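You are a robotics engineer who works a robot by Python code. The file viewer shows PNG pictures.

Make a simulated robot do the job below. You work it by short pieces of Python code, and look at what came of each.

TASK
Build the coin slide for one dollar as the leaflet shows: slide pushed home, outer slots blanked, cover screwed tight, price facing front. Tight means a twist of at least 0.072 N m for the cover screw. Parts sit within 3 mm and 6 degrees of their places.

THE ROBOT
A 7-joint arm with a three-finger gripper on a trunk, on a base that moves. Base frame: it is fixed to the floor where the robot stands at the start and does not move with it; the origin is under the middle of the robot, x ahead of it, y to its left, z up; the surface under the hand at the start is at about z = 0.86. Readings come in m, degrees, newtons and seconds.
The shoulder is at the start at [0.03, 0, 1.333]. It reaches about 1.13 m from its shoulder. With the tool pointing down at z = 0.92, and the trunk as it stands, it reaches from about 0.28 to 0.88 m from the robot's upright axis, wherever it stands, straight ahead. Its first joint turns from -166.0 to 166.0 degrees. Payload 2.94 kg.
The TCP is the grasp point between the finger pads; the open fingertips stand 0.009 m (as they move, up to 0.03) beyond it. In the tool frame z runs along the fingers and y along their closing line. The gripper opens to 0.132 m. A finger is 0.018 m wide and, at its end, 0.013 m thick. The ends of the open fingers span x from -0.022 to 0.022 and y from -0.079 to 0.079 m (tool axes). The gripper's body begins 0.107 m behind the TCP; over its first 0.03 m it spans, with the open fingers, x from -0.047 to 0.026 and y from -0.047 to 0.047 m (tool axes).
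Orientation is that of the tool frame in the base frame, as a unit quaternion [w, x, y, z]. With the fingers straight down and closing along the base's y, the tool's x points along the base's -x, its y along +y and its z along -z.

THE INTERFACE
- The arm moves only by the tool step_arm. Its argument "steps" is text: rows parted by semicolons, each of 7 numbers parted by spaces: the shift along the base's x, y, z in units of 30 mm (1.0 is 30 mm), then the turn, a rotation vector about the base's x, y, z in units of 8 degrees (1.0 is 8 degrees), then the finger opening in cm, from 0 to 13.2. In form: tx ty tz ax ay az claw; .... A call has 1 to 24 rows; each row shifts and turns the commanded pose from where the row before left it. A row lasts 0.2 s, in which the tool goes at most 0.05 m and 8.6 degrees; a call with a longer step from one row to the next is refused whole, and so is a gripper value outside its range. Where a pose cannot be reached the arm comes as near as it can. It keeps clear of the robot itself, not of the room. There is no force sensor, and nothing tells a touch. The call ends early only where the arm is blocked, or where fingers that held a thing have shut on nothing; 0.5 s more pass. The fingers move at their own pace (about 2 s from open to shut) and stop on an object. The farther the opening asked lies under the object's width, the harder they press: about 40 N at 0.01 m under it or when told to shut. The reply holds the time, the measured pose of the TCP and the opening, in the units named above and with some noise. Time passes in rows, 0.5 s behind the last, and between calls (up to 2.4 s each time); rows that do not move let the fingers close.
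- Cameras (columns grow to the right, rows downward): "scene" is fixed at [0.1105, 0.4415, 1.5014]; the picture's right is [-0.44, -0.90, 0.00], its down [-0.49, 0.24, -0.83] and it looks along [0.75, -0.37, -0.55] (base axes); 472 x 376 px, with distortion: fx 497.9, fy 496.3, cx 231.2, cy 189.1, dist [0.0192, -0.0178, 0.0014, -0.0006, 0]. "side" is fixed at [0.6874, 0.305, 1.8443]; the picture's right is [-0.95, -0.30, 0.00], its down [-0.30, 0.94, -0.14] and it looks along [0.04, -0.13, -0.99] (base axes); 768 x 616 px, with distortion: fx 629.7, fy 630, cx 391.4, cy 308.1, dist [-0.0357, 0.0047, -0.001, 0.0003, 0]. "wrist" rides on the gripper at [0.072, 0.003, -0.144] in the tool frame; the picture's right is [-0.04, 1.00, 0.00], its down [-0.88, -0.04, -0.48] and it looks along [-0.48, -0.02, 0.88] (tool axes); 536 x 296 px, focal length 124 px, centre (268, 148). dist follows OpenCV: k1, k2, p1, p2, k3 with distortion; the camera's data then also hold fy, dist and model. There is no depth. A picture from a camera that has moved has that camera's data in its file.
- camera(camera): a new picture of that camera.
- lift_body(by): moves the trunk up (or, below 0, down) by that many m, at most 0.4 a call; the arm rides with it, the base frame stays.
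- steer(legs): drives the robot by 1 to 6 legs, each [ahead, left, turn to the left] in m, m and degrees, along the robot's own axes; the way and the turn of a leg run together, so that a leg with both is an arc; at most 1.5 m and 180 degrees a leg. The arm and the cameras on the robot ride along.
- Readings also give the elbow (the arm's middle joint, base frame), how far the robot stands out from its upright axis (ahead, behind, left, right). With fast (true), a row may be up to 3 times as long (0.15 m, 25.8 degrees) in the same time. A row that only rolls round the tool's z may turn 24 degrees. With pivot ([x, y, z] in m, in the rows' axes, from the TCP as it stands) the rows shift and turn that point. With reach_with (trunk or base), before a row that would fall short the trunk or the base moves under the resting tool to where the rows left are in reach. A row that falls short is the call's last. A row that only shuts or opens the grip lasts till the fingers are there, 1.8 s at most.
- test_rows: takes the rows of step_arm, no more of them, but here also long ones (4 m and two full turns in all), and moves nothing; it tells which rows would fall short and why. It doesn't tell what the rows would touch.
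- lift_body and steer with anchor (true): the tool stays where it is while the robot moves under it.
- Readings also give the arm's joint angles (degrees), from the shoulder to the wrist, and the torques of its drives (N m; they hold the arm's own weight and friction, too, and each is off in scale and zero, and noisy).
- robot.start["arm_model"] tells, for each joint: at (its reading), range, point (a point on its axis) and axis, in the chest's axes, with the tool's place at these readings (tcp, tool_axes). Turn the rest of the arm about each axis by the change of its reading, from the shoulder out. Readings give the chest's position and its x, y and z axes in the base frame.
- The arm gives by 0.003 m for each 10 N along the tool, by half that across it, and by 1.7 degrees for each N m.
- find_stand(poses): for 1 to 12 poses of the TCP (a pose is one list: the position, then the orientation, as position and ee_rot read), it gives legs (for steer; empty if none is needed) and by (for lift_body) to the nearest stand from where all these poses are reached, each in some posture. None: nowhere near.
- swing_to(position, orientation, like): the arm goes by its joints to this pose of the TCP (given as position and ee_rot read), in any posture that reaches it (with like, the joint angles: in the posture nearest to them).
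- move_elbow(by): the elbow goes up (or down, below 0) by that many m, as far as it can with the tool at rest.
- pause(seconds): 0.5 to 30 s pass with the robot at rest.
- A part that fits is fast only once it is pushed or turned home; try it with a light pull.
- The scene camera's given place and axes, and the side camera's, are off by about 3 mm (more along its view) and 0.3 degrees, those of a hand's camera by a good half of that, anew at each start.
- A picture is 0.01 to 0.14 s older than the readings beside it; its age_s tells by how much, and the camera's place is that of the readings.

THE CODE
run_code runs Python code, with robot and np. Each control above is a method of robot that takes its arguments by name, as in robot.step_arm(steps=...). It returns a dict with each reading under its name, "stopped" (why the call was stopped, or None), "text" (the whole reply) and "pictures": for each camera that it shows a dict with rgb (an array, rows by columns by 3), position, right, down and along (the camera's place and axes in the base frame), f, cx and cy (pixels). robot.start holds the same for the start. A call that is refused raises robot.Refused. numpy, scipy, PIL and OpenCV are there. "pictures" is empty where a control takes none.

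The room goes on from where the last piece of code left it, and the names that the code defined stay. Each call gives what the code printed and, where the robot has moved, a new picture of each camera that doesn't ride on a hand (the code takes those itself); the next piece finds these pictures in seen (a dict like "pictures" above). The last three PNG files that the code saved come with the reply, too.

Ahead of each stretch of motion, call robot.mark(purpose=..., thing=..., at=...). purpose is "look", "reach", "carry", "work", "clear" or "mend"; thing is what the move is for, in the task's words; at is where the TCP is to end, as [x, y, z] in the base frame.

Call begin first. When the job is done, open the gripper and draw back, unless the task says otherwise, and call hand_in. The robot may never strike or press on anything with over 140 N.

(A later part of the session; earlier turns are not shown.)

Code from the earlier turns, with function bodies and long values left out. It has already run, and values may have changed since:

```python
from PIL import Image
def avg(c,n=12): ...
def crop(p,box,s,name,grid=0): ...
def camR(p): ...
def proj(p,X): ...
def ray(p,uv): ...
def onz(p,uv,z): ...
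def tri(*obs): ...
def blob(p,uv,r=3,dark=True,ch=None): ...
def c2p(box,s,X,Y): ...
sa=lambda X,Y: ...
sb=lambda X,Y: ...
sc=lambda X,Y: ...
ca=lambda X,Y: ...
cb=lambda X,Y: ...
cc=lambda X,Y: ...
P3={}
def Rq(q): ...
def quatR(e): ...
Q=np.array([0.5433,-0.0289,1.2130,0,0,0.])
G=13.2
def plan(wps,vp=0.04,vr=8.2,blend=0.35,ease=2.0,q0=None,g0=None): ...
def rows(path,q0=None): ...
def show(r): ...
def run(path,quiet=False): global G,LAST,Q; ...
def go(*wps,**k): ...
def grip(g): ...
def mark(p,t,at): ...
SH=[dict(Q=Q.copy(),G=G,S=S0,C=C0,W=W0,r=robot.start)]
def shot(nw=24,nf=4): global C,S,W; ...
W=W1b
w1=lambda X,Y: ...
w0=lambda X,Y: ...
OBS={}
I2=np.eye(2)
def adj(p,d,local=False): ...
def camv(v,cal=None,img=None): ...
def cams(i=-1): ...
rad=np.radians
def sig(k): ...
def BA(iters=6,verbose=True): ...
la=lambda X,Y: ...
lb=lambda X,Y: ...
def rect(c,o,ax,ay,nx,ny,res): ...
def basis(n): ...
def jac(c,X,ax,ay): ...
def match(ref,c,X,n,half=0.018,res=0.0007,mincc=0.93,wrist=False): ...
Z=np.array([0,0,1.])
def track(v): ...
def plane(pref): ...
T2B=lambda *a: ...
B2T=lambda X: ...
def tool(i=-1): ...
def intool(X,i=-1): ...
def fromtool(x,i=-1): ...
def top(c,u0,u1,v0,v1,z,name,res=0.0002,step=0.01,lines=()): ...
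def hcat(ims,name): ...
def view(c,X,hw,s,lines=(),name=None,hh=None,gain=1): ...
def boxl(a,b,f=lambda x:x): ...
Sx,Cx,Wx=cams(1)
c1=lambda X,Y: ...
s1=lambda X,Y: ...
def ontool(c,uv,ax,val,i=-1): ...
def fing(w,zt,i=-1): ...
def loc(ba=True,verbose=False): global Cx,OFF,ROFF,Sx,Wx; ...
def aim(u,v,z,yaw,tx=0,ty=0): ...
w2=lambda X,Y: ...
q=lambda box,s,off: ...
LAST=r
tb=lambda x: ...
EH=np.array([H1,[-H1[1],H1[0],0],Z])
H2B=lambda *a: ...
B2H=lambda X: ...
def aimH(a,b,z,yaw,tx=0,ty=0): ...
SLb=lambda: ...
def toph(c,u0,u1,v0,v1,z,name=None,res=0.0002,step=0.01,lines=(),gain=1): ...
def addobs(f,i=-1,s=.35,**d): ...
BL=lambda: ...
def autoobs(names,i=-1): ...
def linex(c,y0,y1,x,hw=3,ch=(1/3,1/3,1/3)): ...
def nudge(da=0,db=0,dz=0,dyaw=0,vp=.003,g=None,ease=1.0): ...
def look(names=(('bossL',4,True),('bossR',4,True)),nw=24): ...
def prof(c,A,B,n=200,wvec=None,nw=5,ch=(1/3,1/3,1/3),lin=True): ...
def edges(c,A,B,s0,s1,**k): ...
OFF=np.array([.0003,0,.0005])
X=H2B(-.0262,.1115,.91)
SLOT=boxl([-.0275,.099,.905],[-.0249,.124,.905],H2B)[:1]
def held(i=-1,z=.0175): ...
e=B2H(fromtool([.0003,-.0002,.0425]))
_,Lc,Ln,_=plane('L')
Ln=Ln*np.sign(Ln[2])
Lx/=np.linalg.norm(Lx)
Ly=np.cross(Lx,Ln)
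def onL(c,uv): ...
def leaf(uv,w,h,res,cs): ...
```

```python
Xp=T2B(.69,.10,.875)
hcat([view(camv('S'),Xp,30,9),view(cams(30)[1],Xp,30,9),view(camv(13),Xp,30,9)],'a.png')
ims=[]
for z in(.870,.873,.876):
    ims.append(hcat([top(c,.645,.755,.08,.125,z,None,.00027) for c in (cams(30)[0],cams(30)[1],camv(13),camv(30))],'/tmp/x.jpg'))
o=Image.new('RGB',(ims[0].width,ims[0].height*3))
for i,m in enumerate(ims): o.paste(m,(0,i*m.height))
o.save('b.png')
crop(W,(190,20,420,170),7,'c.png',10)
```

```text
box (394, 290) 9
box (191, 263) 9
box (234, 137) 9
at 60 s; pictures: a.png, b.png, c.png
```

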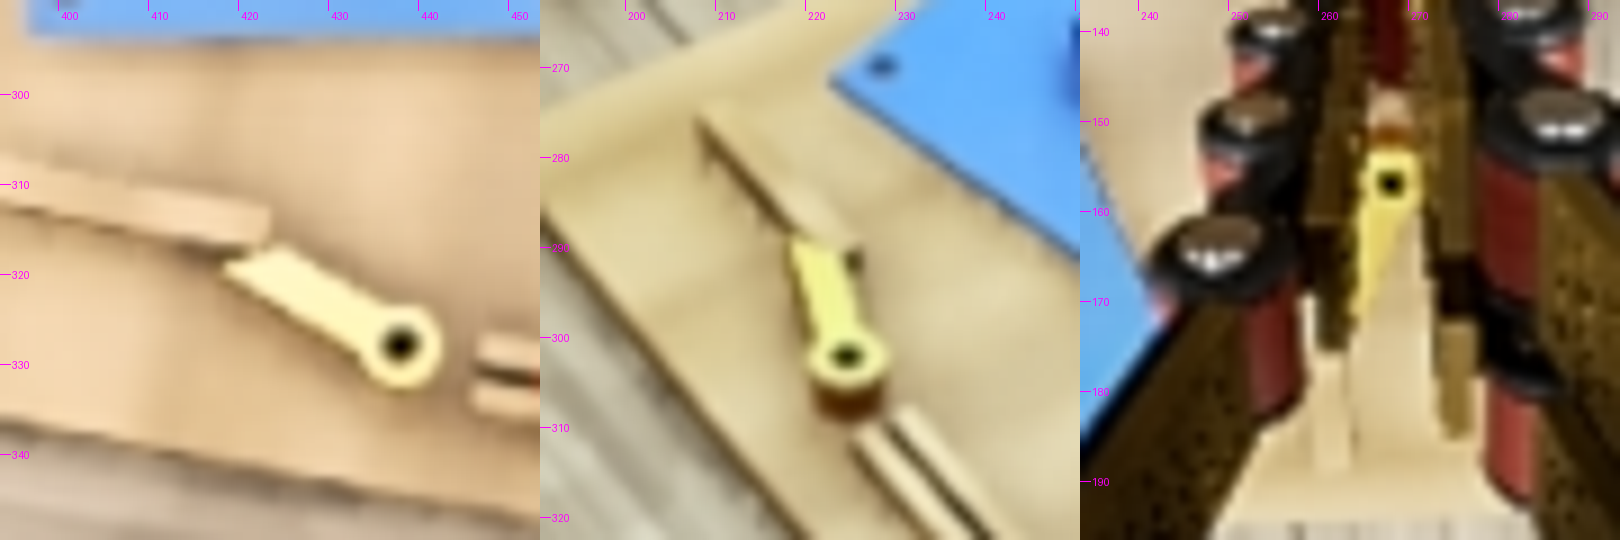

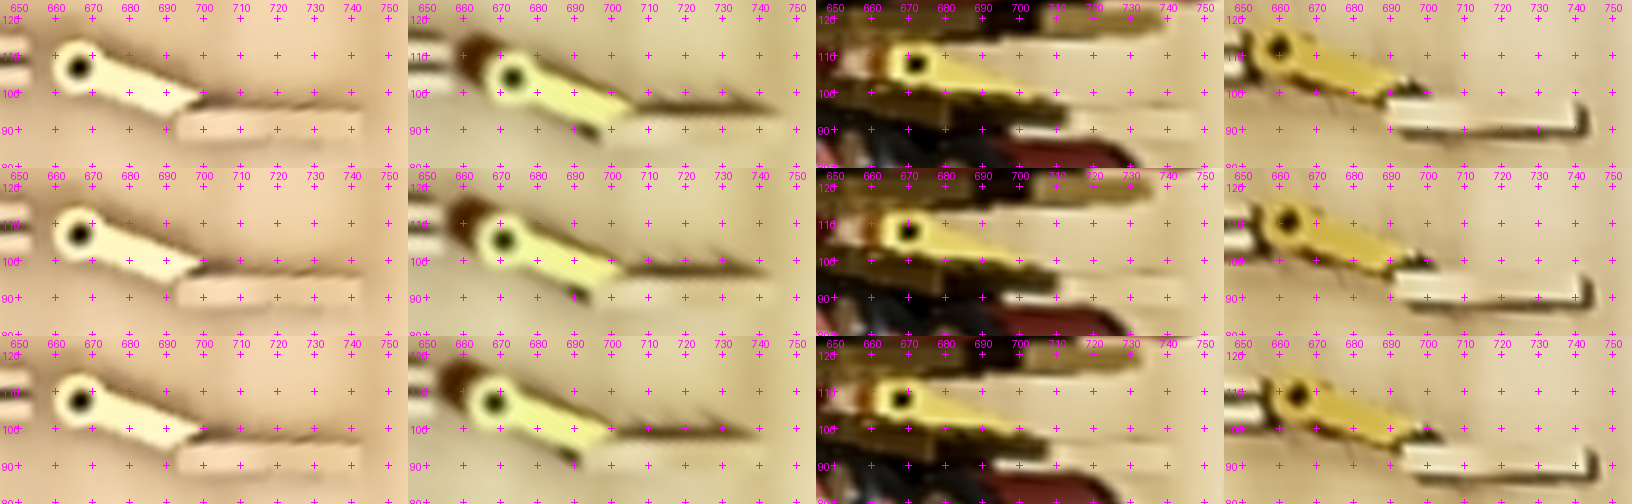

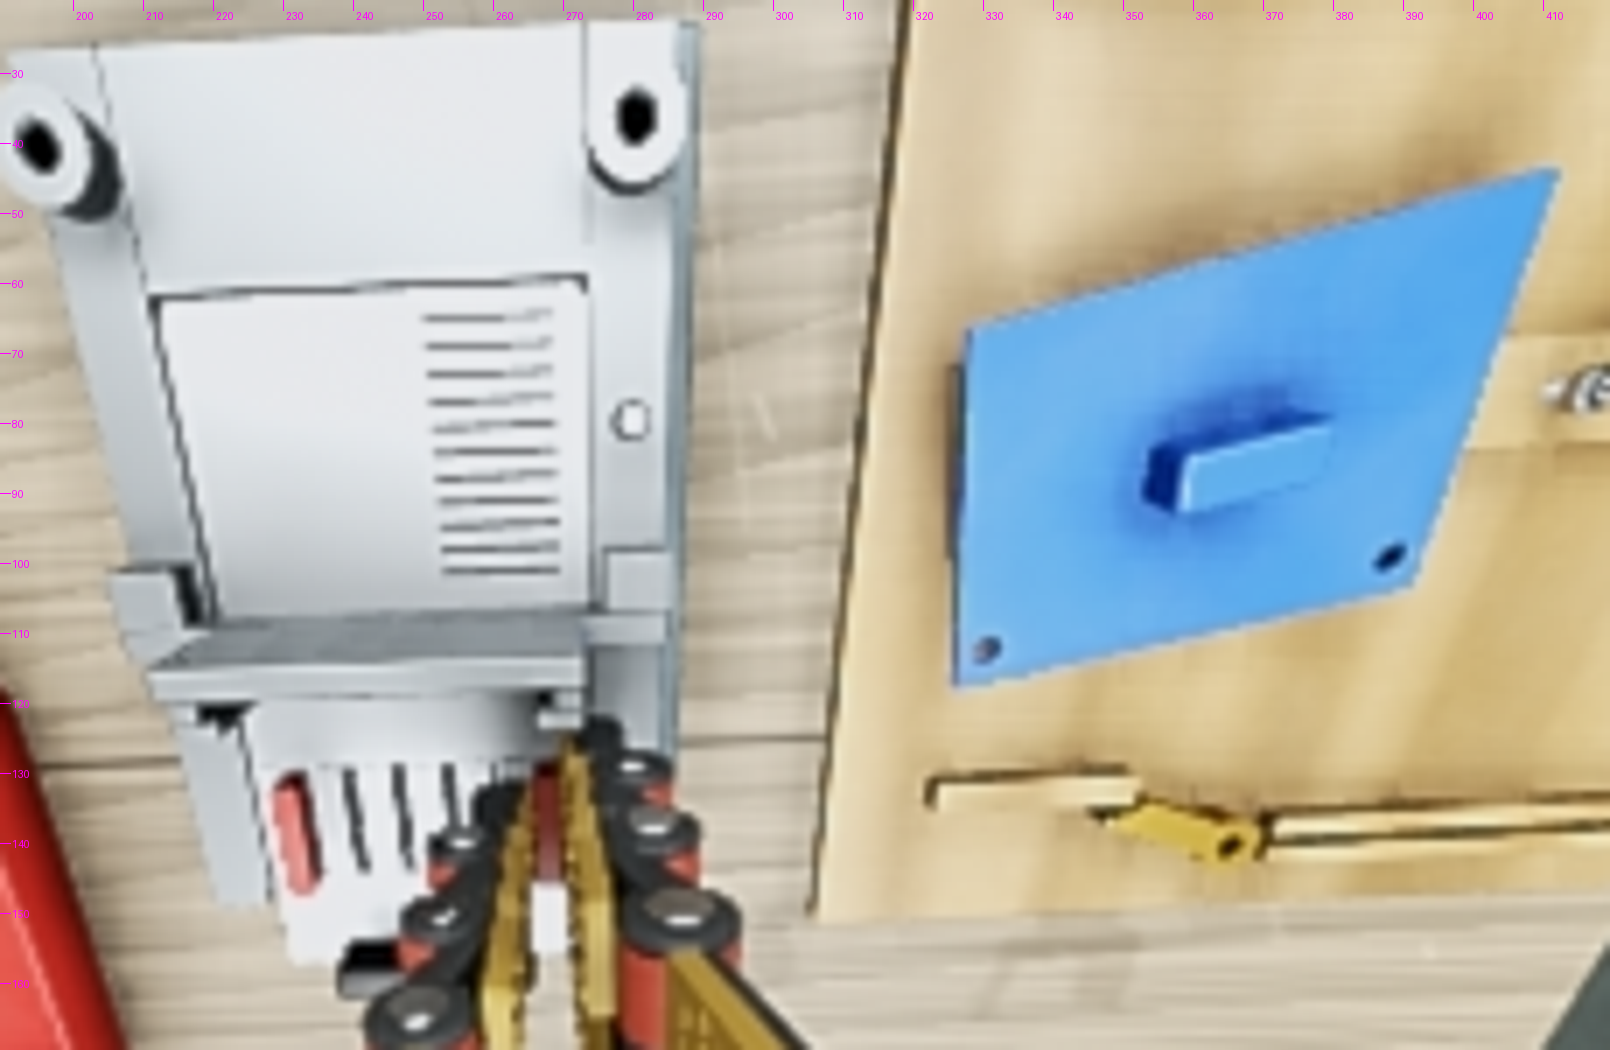

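```python
autoobs([('pawlH',2,True),('covH2',3,True),('covH1',3,True)]); addobs(q((190,20),7,0),covC4=(968,329),covC3=(1562,167),covC2=(1414,586),covC1=(955,689),knob1=(1180,514),knob3=(1335,420),pin=(633,420)); loc()
hcat([toph(c,-.06,.0,-.012,.09,.9162,res=.00012,step=.005) for c in (camv(30),camv(19),cams(25)[0])],'a.png')
hcat([top(c,.652,.712,.082,.122,.878,None,.00011,.005) for c in (cams(30)[0],camv(12),cams(30)[1])],'b.png')
for k in ['pin','bossL','bossR']: print(k,B2H(P3[k]))
for k in ['pawlH','pawlT','covC1','covC2','covC3','covC4','covH1','covH2','knob1','knob2','knob3']: print(k,B2T(P3[k]))
```

```text
pawlH [0.16 0.1 ]
covH2 [0.18 0.1 ]
covH1 [0.51 0.07]
marks 8 corr [-0.7 -0.9  0.6] [0.03 0.07 0.09] tool(T) [0.8395 0.0779 0.9352] OFF [ 0.5 -0.3  8.2] ROFF [-0.11  0.17  0.01] read-tool [ 1.2  0.4 -0.8]
pin [-0.0425  0.0382  0.9158]
bossL [0.0435 0.0001 0.9169]
bossR [-0.0426  0.0001  0.9167]
pawlH [0.6668 0.1079 0.8779]
pawlT [0.6994 0.1007 0.8782]
covC1 [0.7404 0.0658 0.8698]
covC2 [0.6419 0.0472 0.8727]
covC3 [ 0.6564 -0.0263  0.8841]
covC4 [ 0.7549 -0.0076  0.8807]
covH1 [0.7351 0.0561 0.8722]
covH2 [0.6508 0.0398 0.8742]
knob1 [0.7106 0.0267 0.8902]
knob2 [0.6857 0.0214 0.8902]
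knob3 [0.6875 0.0112 0.8918]
at 60 s; pictures: a.png, b.png
```

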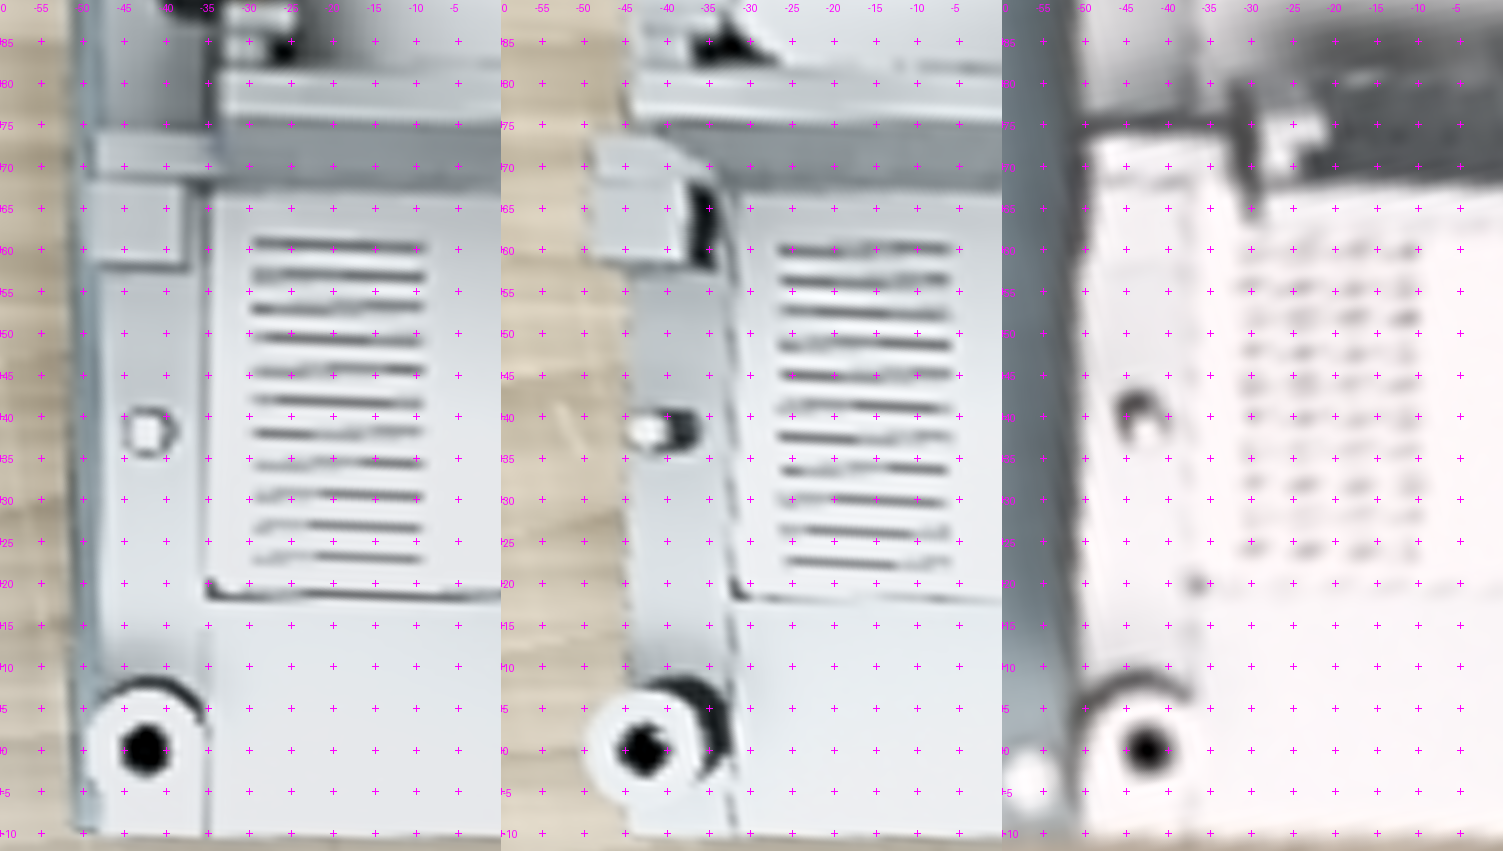

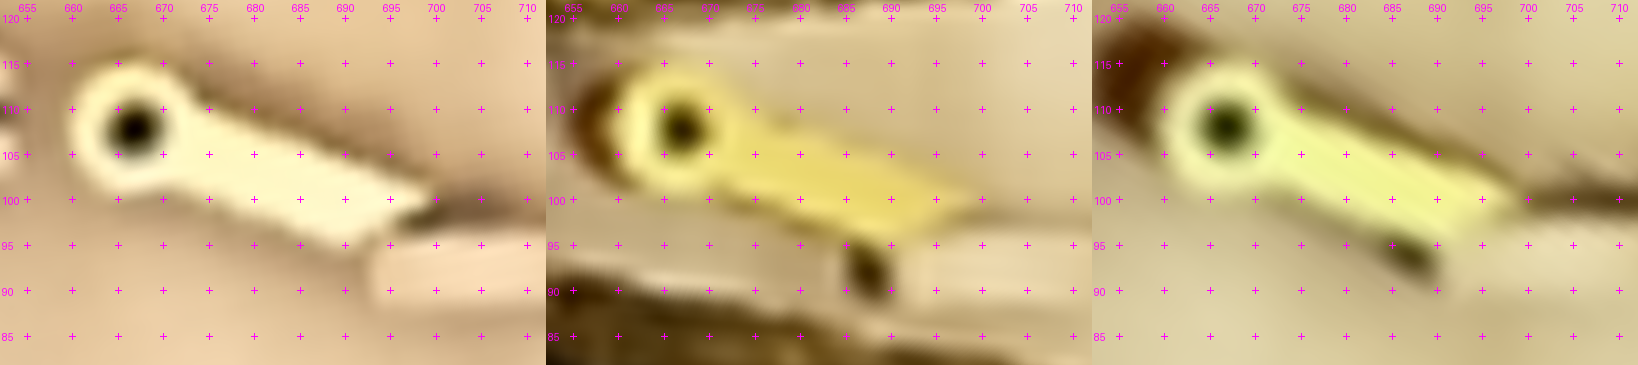

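```python
def tipq(Xtip,yaw,tilt=0,zt=.0275,off=None):
    q_=np.array([0,0,0,yaw,tilt*np.sin(rad(yaw)),-tilt*np.cos(rad(yaw))]); pt=np.array([0,0,zt]) if np.isscalar(zt) else np.asarray(zt)
    q_[:3]=Xtip-Rq(q_)@pt-(OFF if off is None else off); return q_
PY=-12.8; ps=np.array([np.cos(rad(PY)),np.sin(rad(PY)),0]); Xg=P3['pawlH']+.029*ps; Xg[2]=.8746
mark('clear','blank',H2B(-.026,.111,.975))
t=Q.copy(); t[2]=.935
run(plan([(t,0)],vp=.008,ease=1)+[(t,1.7)])
OFF=np.array([-.0005,-.0003,.0007]); t2=t.copy(); t2[2]=.976
mark('reach','pawl',tipq(Xg,PY,12))
go((t2,None,.015),(aim(.775,.09,.974,62),None),(tipq(Xg+[0,0,.04],PY,12),None),(tipq(Xg+[0,0,.009],PY,12),None,.012),blend=.45)
look([('pawlH',3,True),('covH2',3,True)]); print('tip err',(fromtool([0,0,.0275])-Xg)*1e3)
L=fing(LAST['gripper_width'],.0275)
hcat([view(Cx,Xg,25,11,L,gain=1.3),view(Sx,Xg,25,11,L),view(Wx,Xg,25,11,gain=1.3)],'a.png')
hcat([toph(c,-.055,.055,.0,.17,.905,res=.0002) for c in (Sx,Cx)],'b.png')
```

```text
t 61.7 stop None Q [ 0.8243  0.1756  0.935  96.35    0.      0.    ] dpos mm [ 1.7 -0.3 -0.6] drot [ 0.17 -0.15 -0.19] w 0.0168
   J [-8.1, 44.1, 26.8, 75.3, 0.3, 33.4, -88.2] T [-0.53, -32.85, -21.47, -5.72, 0.03, -0.03, -0.16] chest [0.1585, 0.0831, 1.3315]
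t 66.0 stop None Q [  0.6729   0.1801   0.9098 -12.8     -2.6586 -11.7018] dpos mm [ 0.8  0.1 -0.2] drot [-0.13  0.23 -0.04] w 0.0168
   J [-14.2, 12.7, 66.4, 82.1, -34.8, 9.7, 61.0] T [-0.53, -24.05, -20.73, -4.9, -0.08, -0.65, -0.19] chest [0.1549, 0.0832, 1.3324]
shot 31 cam in cmd tool [ 0.0718  0.0039 -0.1455] rot [-0.12 -0.01 -0.03]
pawlH [0.01 0.67]
covH2 [-0.03  0.53]
marks 10 corr [-0.1  0.1 -0.9] [-0.02  0.08 -0.01] tool(T) [0.6889 0.1011 0.9096] OFF [-0.5  0.7 -0.2] ROFF [-0.14  0.28  0.02] read-tool [ 1.3 -0.6  0. ]
tool H [-0.1769  0.133   0.9096]
tip err [-0.0977  0.9036  8.0615]
box (195, 266) 11
box (396, 293) 11
box (242, 108) 11
at 66 s; pictures: scene, side, a.png, b.png
```

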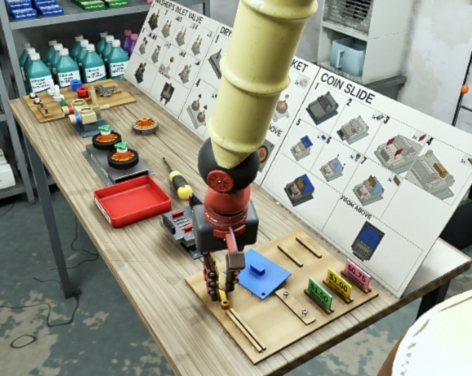

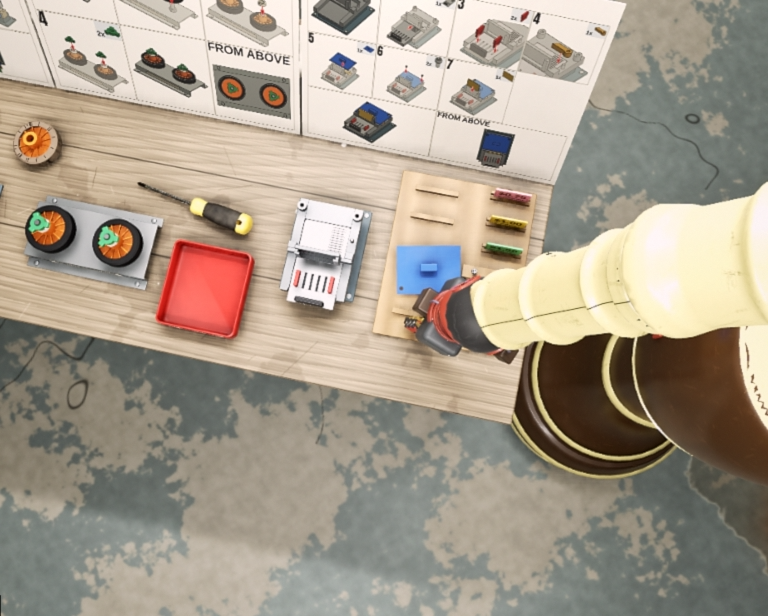

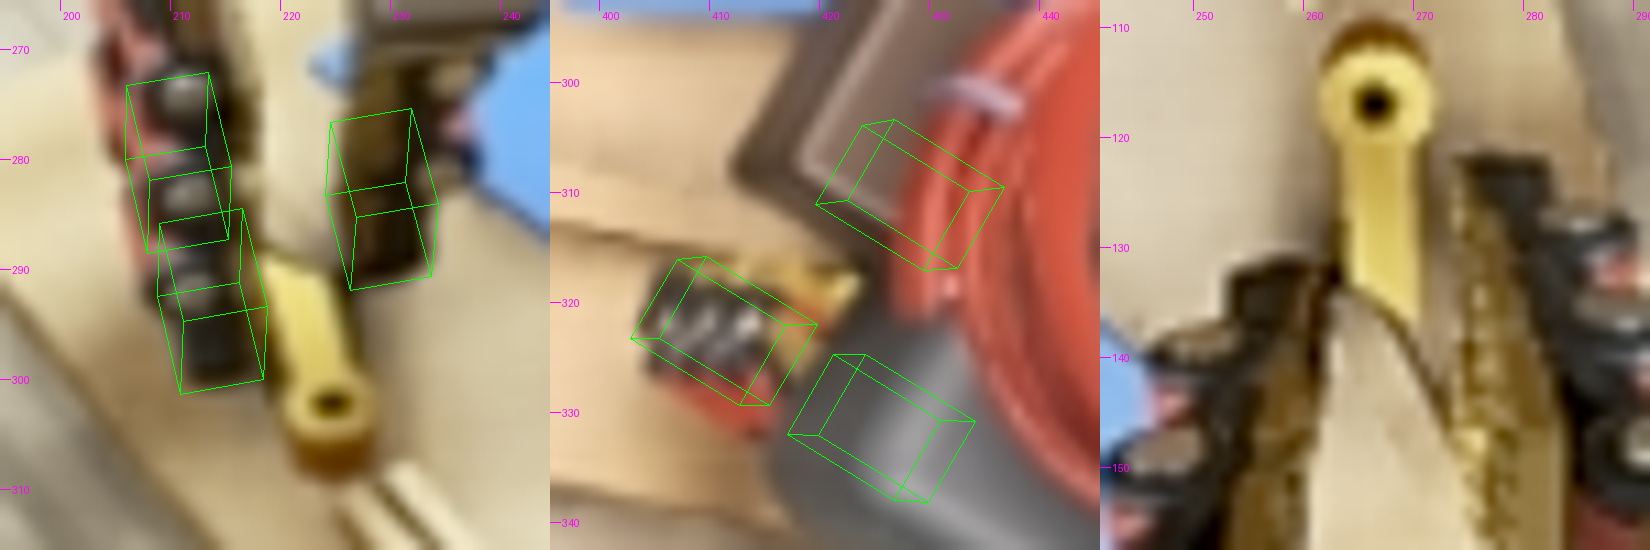

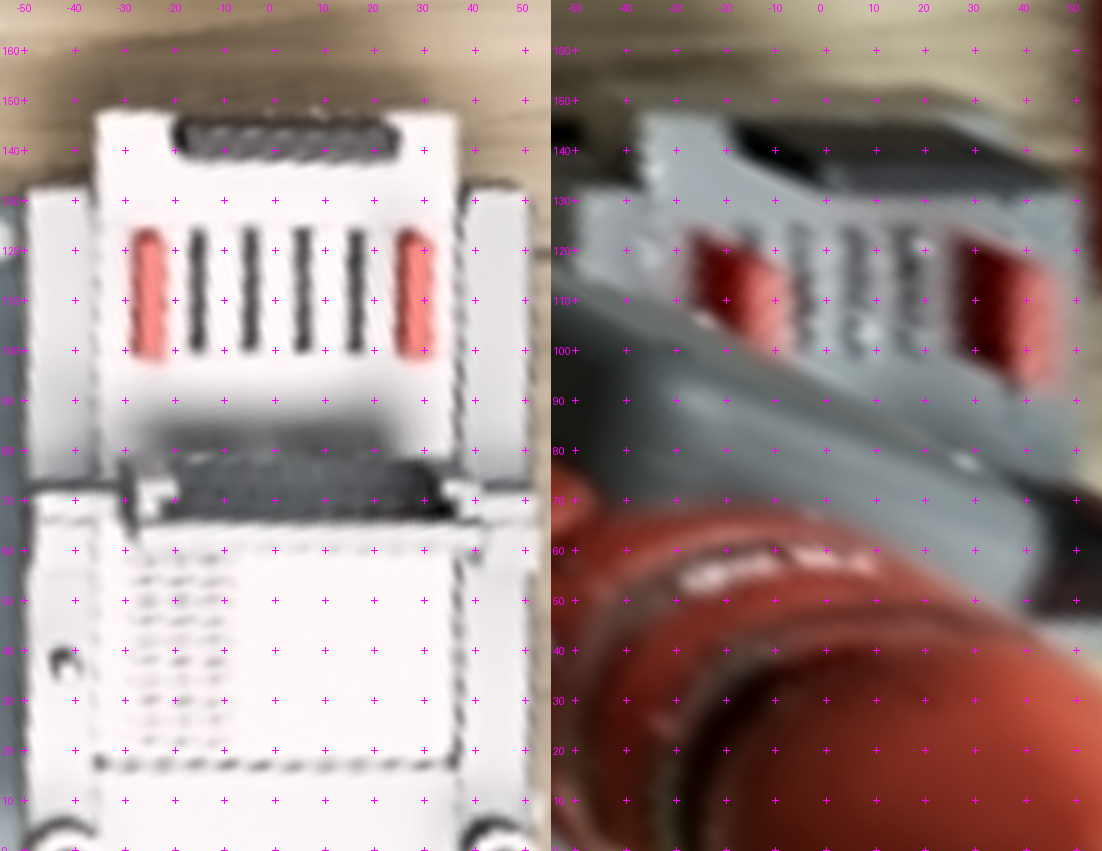

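```python
t=Q.copy(); t[:3]-=fromtool([0,0,.0275])-Xg
go((t,None),vp=.005,ease=1); grip(0)
look([('covH2',3,True)]); print('tip err',(fromtool([0,0,.0275])-Xg)*1e3)
ph=blob(Wx,proj(Wx,P3['pawlH']),3); pc=blob(Cx,proj(Cx,P3['pawlH']),3); Xh,r=tri((Wx,ph),(Cx,pc)); print(ph,B2T(Xh),r,intool(Xh),intool(onz(Wx,ph,.878)))
IG=len(SH)-1
hcat([view(Cx,Xg,25,11,gain=1.3),view(Wx,Xg,25,11,gain=1.3),top(Wx,.652,.712,.072,.132,.878,None,.00011,.005)],'a.png')
```

```text
t 66.9 stop None Q [  0.673    0.1792   0.9017 -12.8     -2.6586 -11.7018] dpos mm [1.2 0.2 1.6] drot [-0.29 -0.1   0.07] w 0.0168
   J [-14.1, 12.9, 67.9, 80.5, -35.9, 9.5, 61.9] T [-0.31, -20.74, -17.76, -3.42, 0.1, -0.5, -0.16] chest [0.1537, 0.0832, 1.3318]
t 68.1 stop None Q [  0.673    0.1792   0.9017 -12.8     -2.6586 -11.7018] dpos mm [ 0.7 -0.1  1.1] drot [-0.14 -0.23 -0.37] w 0.0087
   J [-14.0, 12.5, 68.5, 80.3, -36.0, 9.4, 62.4] T [-0.72, -20.76, -19.62, -4.03, 0.19, -1.12, -0.21] chest [0.1537, 0.083, 1.3317]
shot 32 cam in cmd tool [ 0.0723  0.0037 -0.1461] rot [-0.02 -0.27 -0.36]
covH2 [0.09 0.15]
marks 13 corr [ 0.  -0.2 -0.2] [ 0.04 -0.01 -0.02] tool(T) [0.6888 0.0998 0.9032] OFF [-0.5  0.2  1.4] ROFF [ 0.02 -0.07 -0.32] read-tool [ 1.2 -0.4 -0.4]
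tool H [-0.177   0.1316  0.9032]
tip err [ 0.1378 -0.389   1.6826]
[266.9699 118.5046] [0.6652 0.1084 0.8806] [0.2422 0.1069 0.3295 0.0944] [0.0293 0.0001 0.0168] [ 0.0287 -0.0002  0.0196]
box (195, 266) 11
box (243, 110) 11
at 68 s; pictures: scene, side, a.png
```

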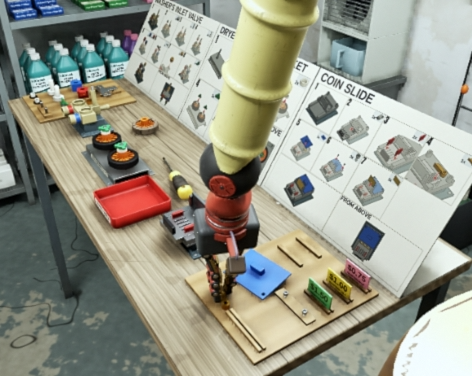

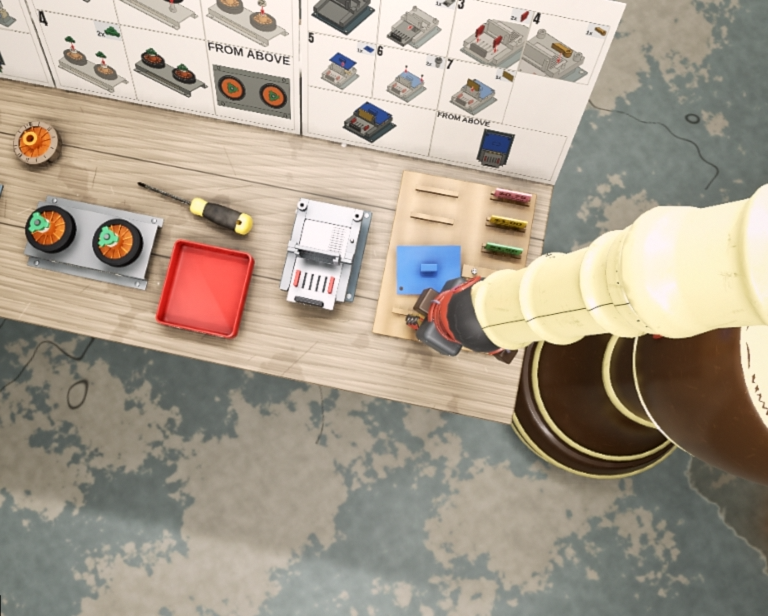

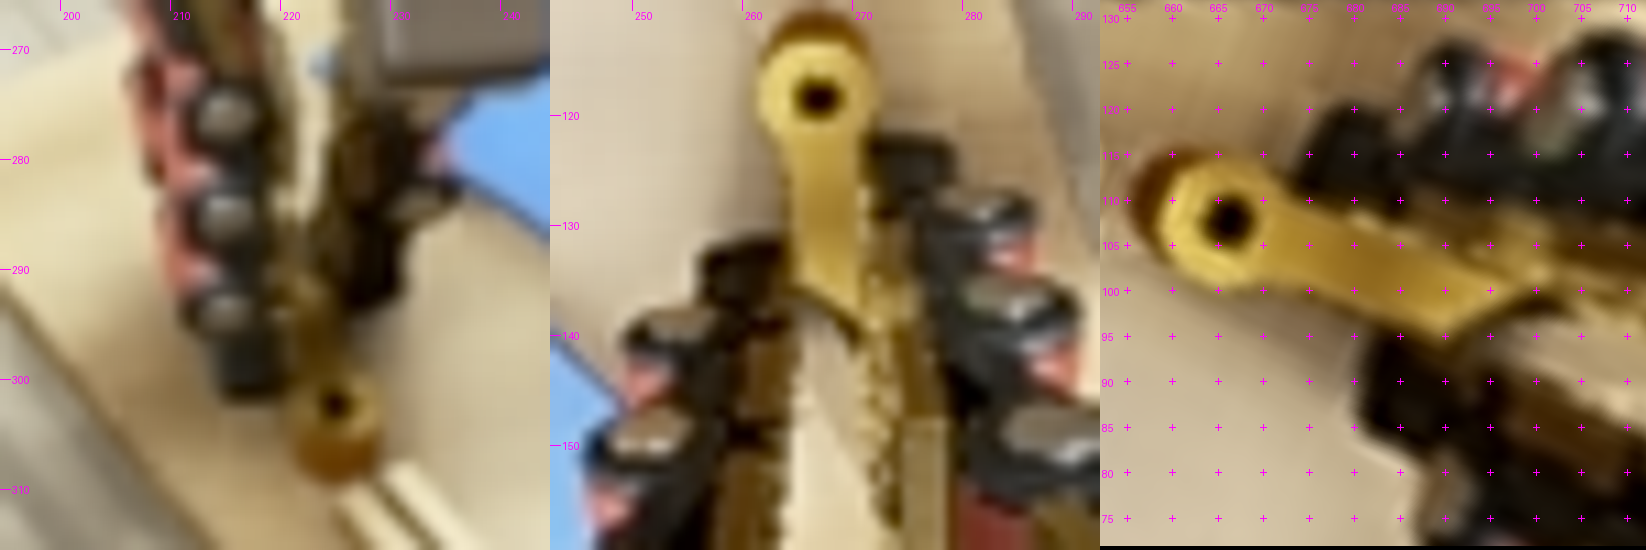

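```python
pH=intool(onz(Wx,ph,.878)); pB=intool(onz(Wx,ph,.878)-[0,0,.012]); print(pH,pB)
up=Q.copy(); up[2]+=.03
OFF=np.array([.0001,-.0003,.0002]); Xpin=P3['pin'].copy()
mark('carry','pawl',tipq(Xpin-[0,0,.011],6.2,12,pB))
go((up,None,.012),(tipq(Xpin+[-.07,.005,.04],0,12,pB),None),(tipq(Xpin+[0,0,.035],6.2,12,pB),None),(tipq(Xpin+[0,0,.004],6.2,12,pB),None,.012),blend=.45)
shot(); loc()
hcat([view(Cx,Xpin,25,11,gain=1.3),view(Sx,Xpin,25,11),view(Wx,Xpin,25,11,gain=1.3)],'a.png')
crop(W,(190,70,380,200),7,'b.png',10)
print(blob(Wx,ph,3),B2H(fromtool(pB)),B2H(Xpin))
```

```text
[ 0.0287 -0.0002  0.0196] [ 0.0312 -0.0002  0.0313]
t 71.1 stop None Q [  0.8398   0.1037   0.957    6.2      1.296  -11.9298] dpos mm [ 1.5  0.  -1.1] drot [ 0.08 -0.3  -0.2 ] w 0.0087
   J [-1.5, 36.9, 30.2, 83.1, 3.5, 17.4, -7.6] T [-0.39, -32.6, -22.39, -6.96, 0.21, -0.91, -0.24] chest [0.1573, 0.082, 1.3319]
shot 33 cam in cmd tool [ 0.0719  0.0039 -0.1429] rot [ 0.11 -0.34 -0.28]
marks 23 corr [-0.9 -0.1  0.8] [-0.    0.08 -0.02] tool(T) [0.8458 0.0056 0.9565] OFF [-0.4  0.6 -0.5] ROFF [ 0.04 -0.06 -0.23] read-tool [ 1.9 -0.6 -0.6]
box (201, 193) 11
box (326, 214) 11
box (241, 88) 11
[266.972  118.8673] [-0.0429  0.0392  0.9193] [-0.0425  0.0381  0.916 ]
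at 71 s; pictures: scene, side, a.png, b.png
```

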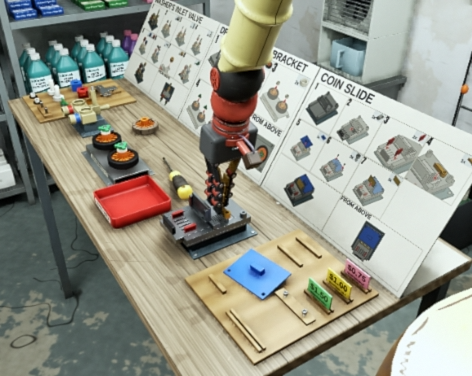

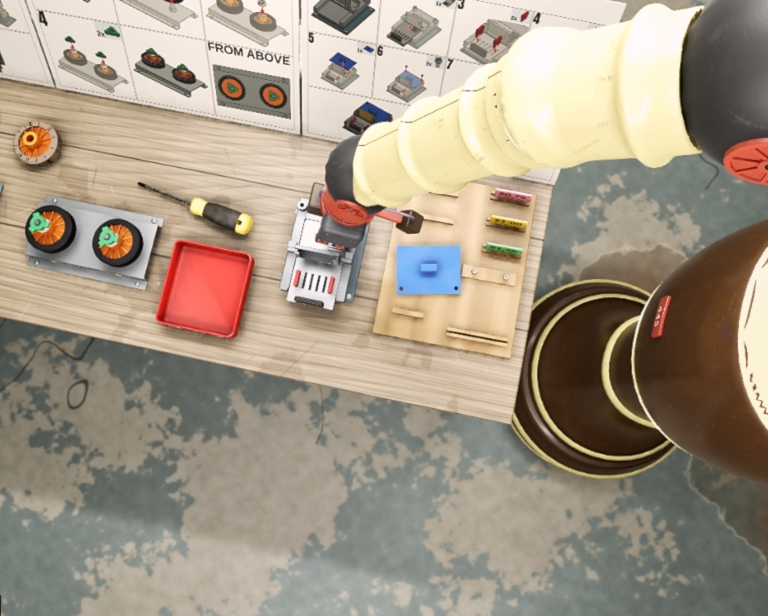

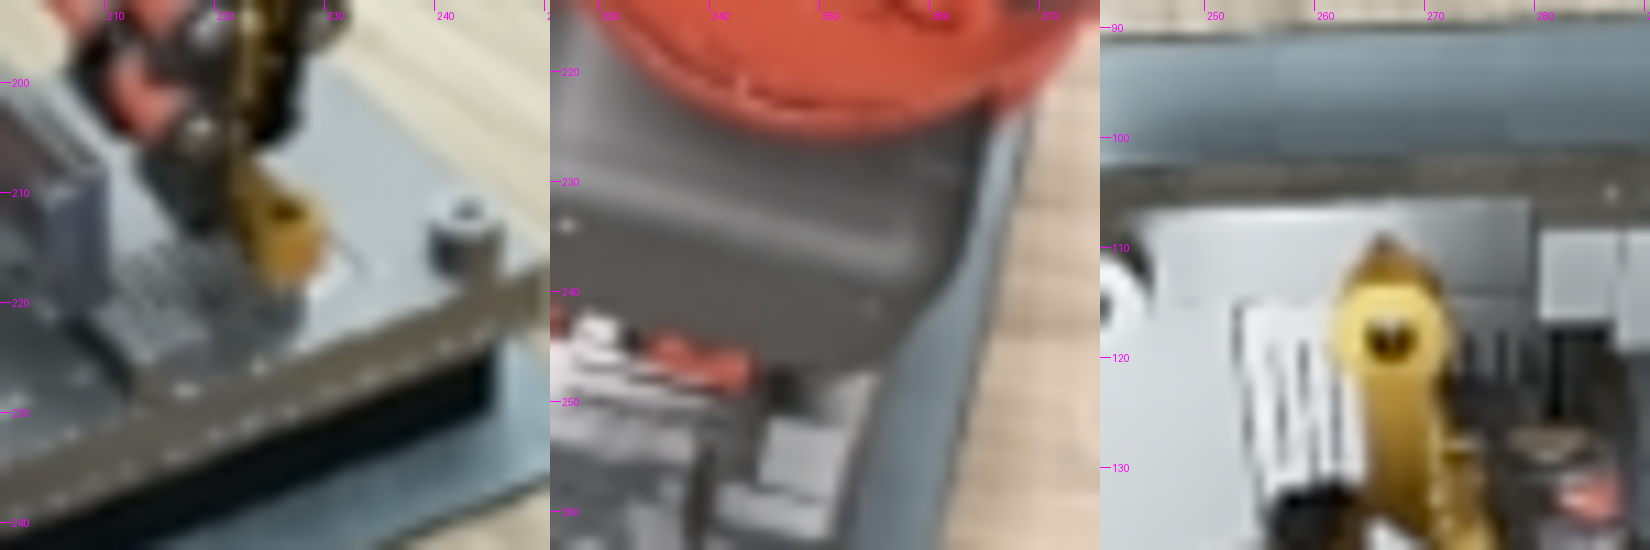

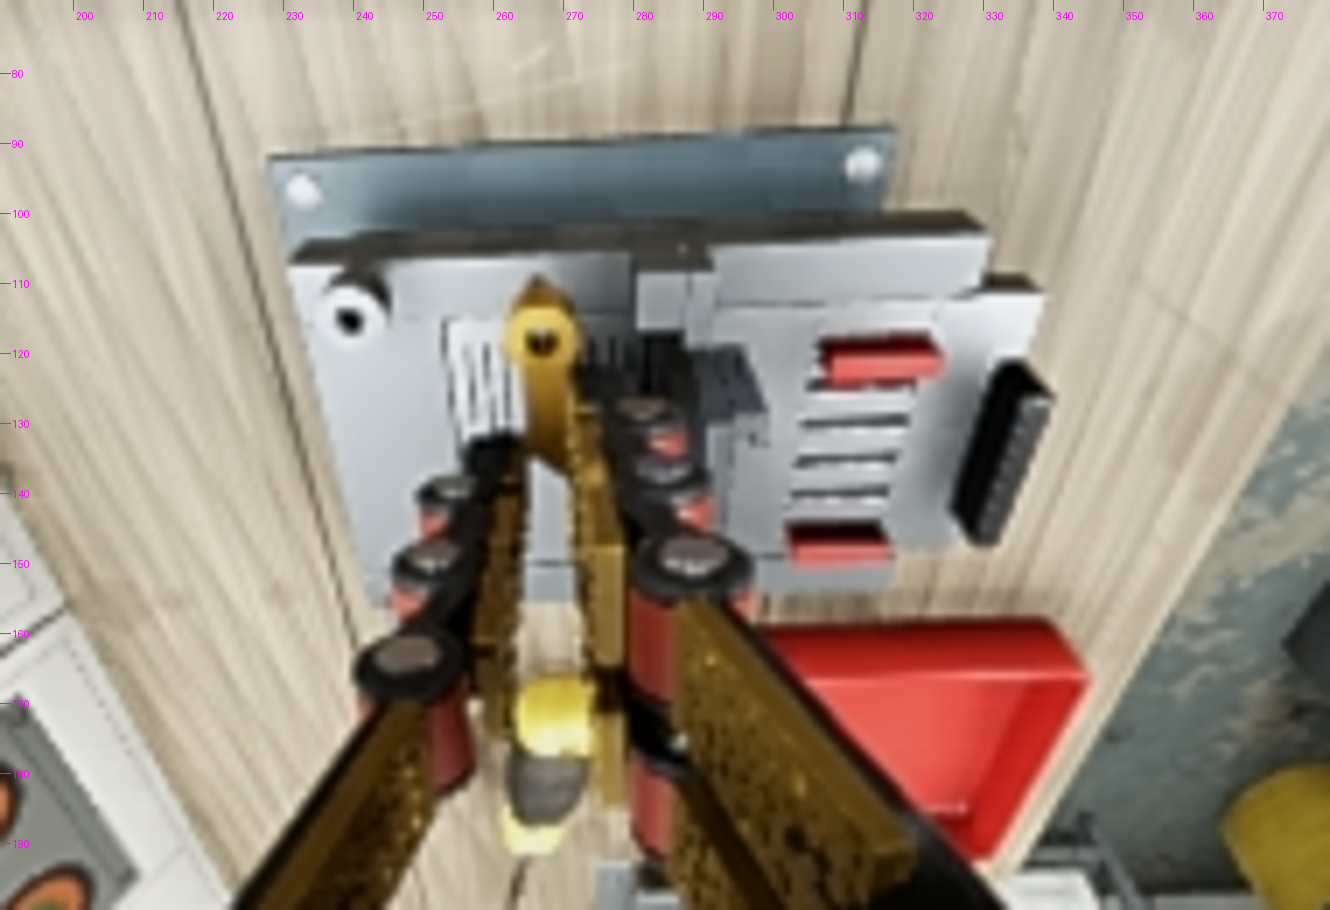

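```python
HN=[('bossR',3,True),('boltBR',4,False),('boltFR',4,False)]
autoobs(HN)
for k in('boltBR','boltFR'): OBS[len(SH)-1,k]=(OBS[len(SH)-1,k][0],I2/.3)
addobs(q((190,70),7,0),railFRo=(991,236)); loc()
print(B2H(fromtool(pB)),B2H(P3['pin']),'scene hole',blob(Cx,proj(Cx,fromtool(pH)),2)-proj(Cx,fromtool(pH)))
e=B2H(P3['pin'])-B2H(fromtool(pB)); nudge(e[0]*1e3,e[1]*1e3,-2.0,vp=.0015)
look(HN[:1]); e=B2H(P3['pin'])-B2H(fromtool(pB)); print('to pin',e*1e3)
hcat([view(Cx,Xpin,16,17,[fromtool(pH)],gain=1.3),view(Wx,Xpin,16,17,[fromtool(pH)],gain=1.3)],'a.png')
```

```text
bossR [0.04 0.14]
boltBR [ 0.13 -0.07]
boltFR [ 0.6  -0.18]
marks 24 corr [-0.9 -0.1  0.8] [-0.    0.07 -0.01] tool(T) [0.8458 0.0056 0.9565] OFF [-0.4  0.6 -0.5] ROFF [ 0.04 -0.07 -0.22] read-tool [ 2.  -0.6 -0.6]
[-0.0429  0.0392  0.9193] [-0.0424  0.0381  0.9165] scene hole [-0.5823 -0.4369]
t 71.8 stop None Q [  0.8404   0.1027   0.955    6.2      1.296  -11.9298] dpos mm [ 0.7 -0.1 -0.1] drot [ 0.07 -0.18 -0.2 ] w 0.0087
   J [-1.3, 37.2, 30.2, 82.9, 3.7, 17.3, -7.9] T [-0.26, -32.79, -22.52, -6.5, 0.01, -0.82, -0.18] chest [0.1572, 0.082, 1.3319]
shot 34 cam in cmd tool [ 0.0724  0.0036 -0.1444] rot [ 0.11 -0.26 -0.36]
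bossR [0.18 0.4 ]
marks 23 corr [-0.3 -0.3 -0.3] [0.01 0.05 0.07] tool(T) [0.8459 0.0041 0.9546] OFF [-0.7  0.  -0.3] ROFF [ 0.05 -0.01 -0.22] read-tool [ 1.4 -0.1  0.3]
tool H [-0.0187  0.0378  0.9546]
to pin [ 0.3627  0.4779 -0.7734]
box (210, 202) 17
box (251, 98) 17
at 72 s; pictures: scene, side, a.png
```

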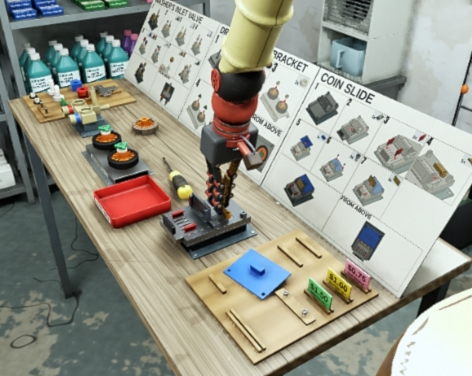

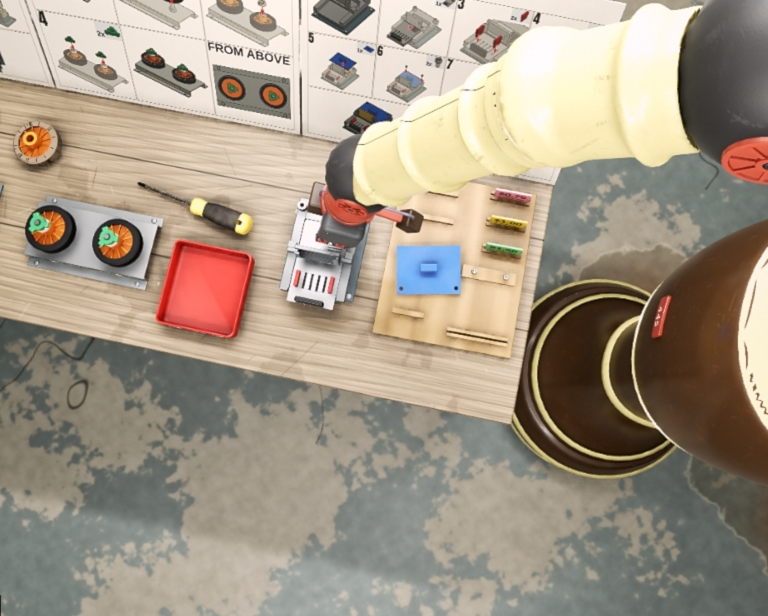

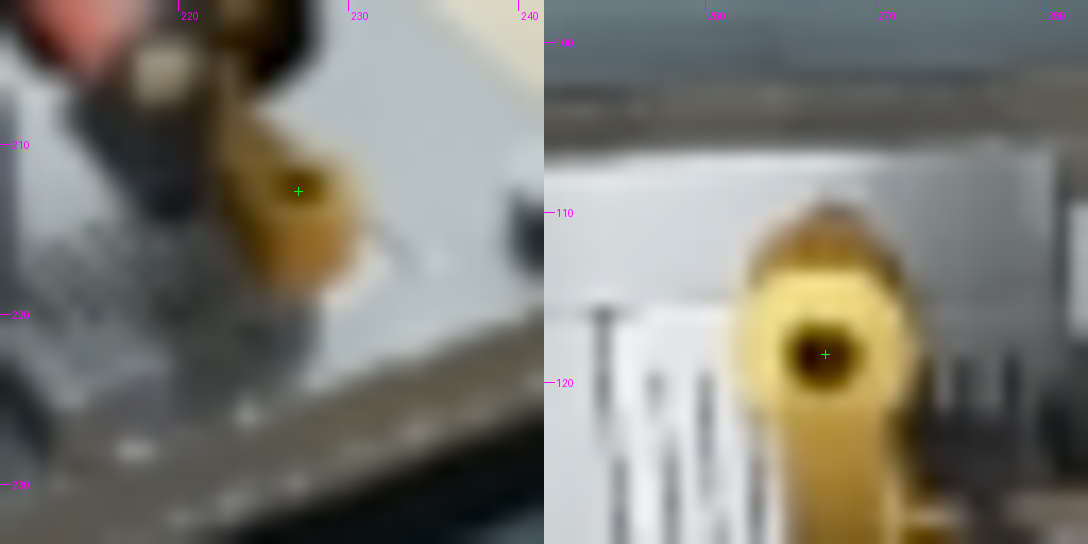

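```python
def sink(da,db,dz,n=4,g=None):
    t=Q.copy(); t[:3]+=np.array([da,db,0])*1e-3@EH; P=[]
    for f in np.r_[.04,np.arange(1,n)/(n-1)]:
        u=t.copy(); u[2]+=dz*1e-3*f; P.append((u,G if g is None else g))
    return run(P)
mark('work','pawl',Q[:3]-[0,0,.012])
sink(.3,.3,-5)
look(HN[:1]); e=B2H(P3['pin'])-B2H(fromtool(pB)); print('to pin',e*1e3)
hcat([view(Cx,Xpin,16,17,[fromtool(pH)],gain=1.3),view(Wx,Xpin,16,17,[fromtool(pH)],gain=1.3)],'a.png')
```

```text
t 72.8 stop None Q [  0.8406   0.103    0.95     6.2      1.296  -11.9298] dpos mm [ 0.9  0.2 -0.1] drot [ 0.07 -0.18 -0.2 ] w 0.0087
   J [-1.4, 37.7, 30.3, 82.5, 3.6, 17.1, -7.8] T [-0.53, -31.68, -22.35, -6.95, 0.21, -0.9, -0.17] chest [0.1573, 0.082, 1.3319]
shot 35 cam in cmd tool [ 0.0707  0.0035 -0.1444] rot [ 0.06 -0.15 -0.28]
bossR [0.07 0.93]
marks 21 corr [-1.3 -0.1 -0.2] [ 0.05 -0.05 -0.02] tool(T) [0.8469 0.0045 0.95  ] OFF [0.  0.2 0. ] ROFF [ 0.03  0.01 -0.24] read-tool [ 0.9 -0.1 -0.1]
tool H [-0.0177  0.0383  0.95  ]
to pin [-0.5948  0.0108  4.3313]
box (210, 202) 17
box (251, 98) 17
at 73 s; pictures: scene, side, a.png
```

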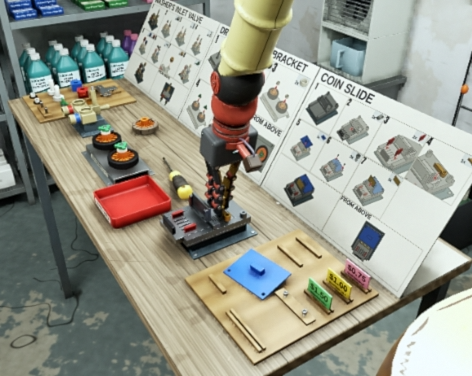

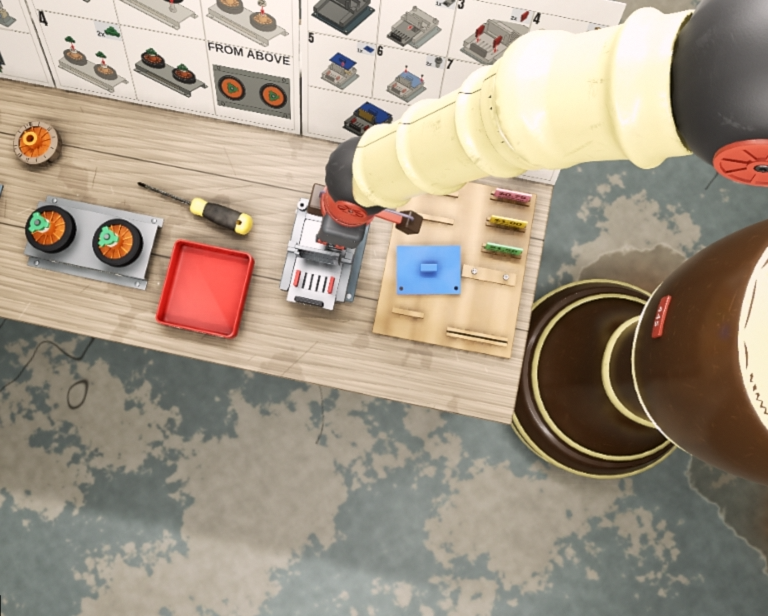

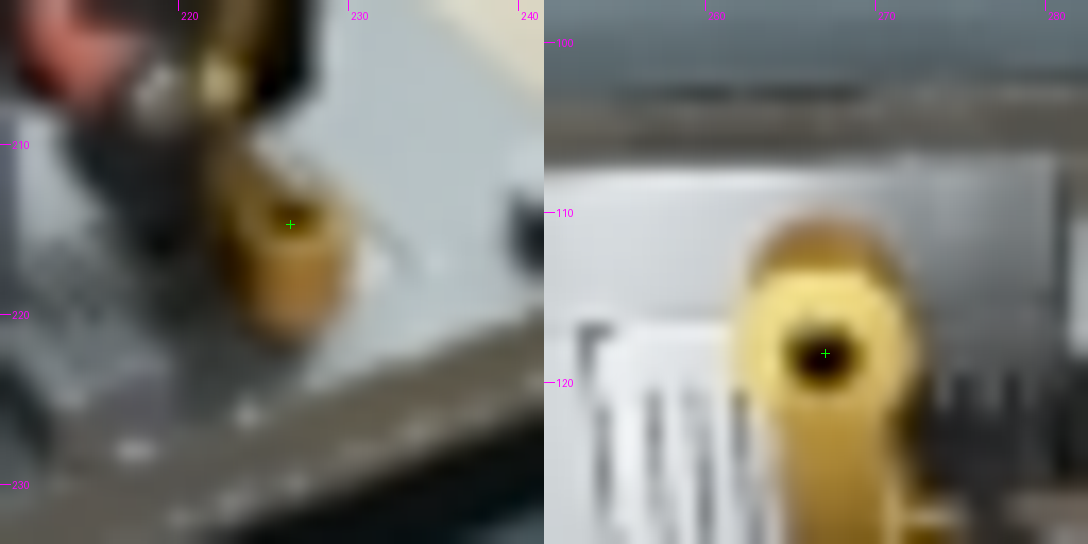

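```python
nudge(-.3,0,-11.5,vp=.003)
look(HN[:1]); print(B2H(fromtool(pB)),B2H(fromtool(pH)))
hcat([view(Cx,Xpin,16,17,[fromtool(pH)],gain=1.3),view(Wx,Xpin,16,17,[fromtool(pH)],gain=1.3),toph(Wx,-.055,.0,.01,.07,.916,res=.00011,step=.005,gain=1.3)],'a.png')
# cover: plane, knob
A=np.array([P3[k] for k in ['covC1','covC2','covC3','covC4','covH1','covH2']]); cc0=A[:4].mean(0); cn=np.linalg.svd(A-A.mean(0))[2][2]; cn*=np.sign(cn[2]); print(B2T(cc0),B2T(cn),np.degrees(np.arccos(cn[2])),(A-cc0)@cn)
cx_=(A[0]-A[1])+(A[3]-A[2])+(A[4]-A[5]); cx_-=cn*(cx_@cn); cx_/=np.linalg.norm(cx_); EC=np.array([cx_,np.cross(cn,cx_),cn]); C2B=lambda x:np.asarray(x,float)@EC+cc0
for k in ['covC1','covC2','covC3','covC4','covH1','covH2','knob1','knob2','knob3']: print(k,(P3[k]-cc0)@EC.T)
KL=boxl([-.0125,-.0035,0],[.0125,.0075,.014],C2B)
hcat([view(camv('S'),C2B([0,0,.007]),16,13,KL),view(camv('C'),C2B([0,0,.007]),16,13,KL),view(camv(30),C2B([0,0,.007]),16,13,KL),view(camv(31),C2B([0,0,.007]),16,13,KL)],'b.png')
hcat([view(camv(31),cc0,50,8),view(camv(25),cc0,50,8)],'c.png')
```

```text
t 74.0 stop None Q [  0.8403   0.103    0.9385   6.2      1.296  -11.9298] dpos mm [2.1 0.9 3.6] drot [ 0.09 -0.07 -0.43] w 0.0087
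   J [-1.3, 38.7, 30.5, 81.9, 3.7, 16.6, -7.8] T [-1.05, -29.23, -20.48, -5.82, 0.29, -0.72, -0.3] chest [0.1567, 0.0823, 1.3328]
shot 36 cam in cmd tool [ 0.0717  0.0047 -0.1474] rot [ 0.05 -0.25 -0.3 ]
bossR [0.54 0.04]
marks 21 corr [ 0.3 -0.8 -0.4] [ 0.03 -0.01 -0.07] tool(T) [0.8466 0.0047 0.9412] OFF [-0.1  0.4  2.7] ROFF [ 0.01 -0.06 -0.3 ] read-tool [2.1 0.5 0.9]
tool H [-0.0181  0.0384  0.9412]
[-0.042   0.0382  0.904 ] [-0.042   0.0382  0.916 ]
box (210, 202) 17
box (250, 102) 17
[0.6985 0.0197 0.8781] [0.002  0.1468 0.9892] 8.444178167158743 [-0.0002 -0.0001  0.0004 -0.0001  0.0009  0.0003]
covC1 [ 0.05    0.0378 -0.0002]
covC2 [-0.0502  0.0379 -0.0001]
covC3 [-0.0501 -0.0378  0.0004]
covC4 [ 0.0503 -0.0379 -0.0001]
covH1 [0.0429 0.029  0.0009]
covH2 [-0.0429  0.0289  0.0003]
knob1 [0.0129 0.0024 0.0143]
knob2 [-0.0126  0.0021  0.0135]
knob3 [-0.0128 -0.0084  0.0135]
box (412, 253) 13
box (240, 253) 13
box (349, 71) 13
box (208, 137) 13
box (175, 100) 8
box (174, 142) 8
at 74 s; pictures: scene, side, a.png, b.png, c.png
```

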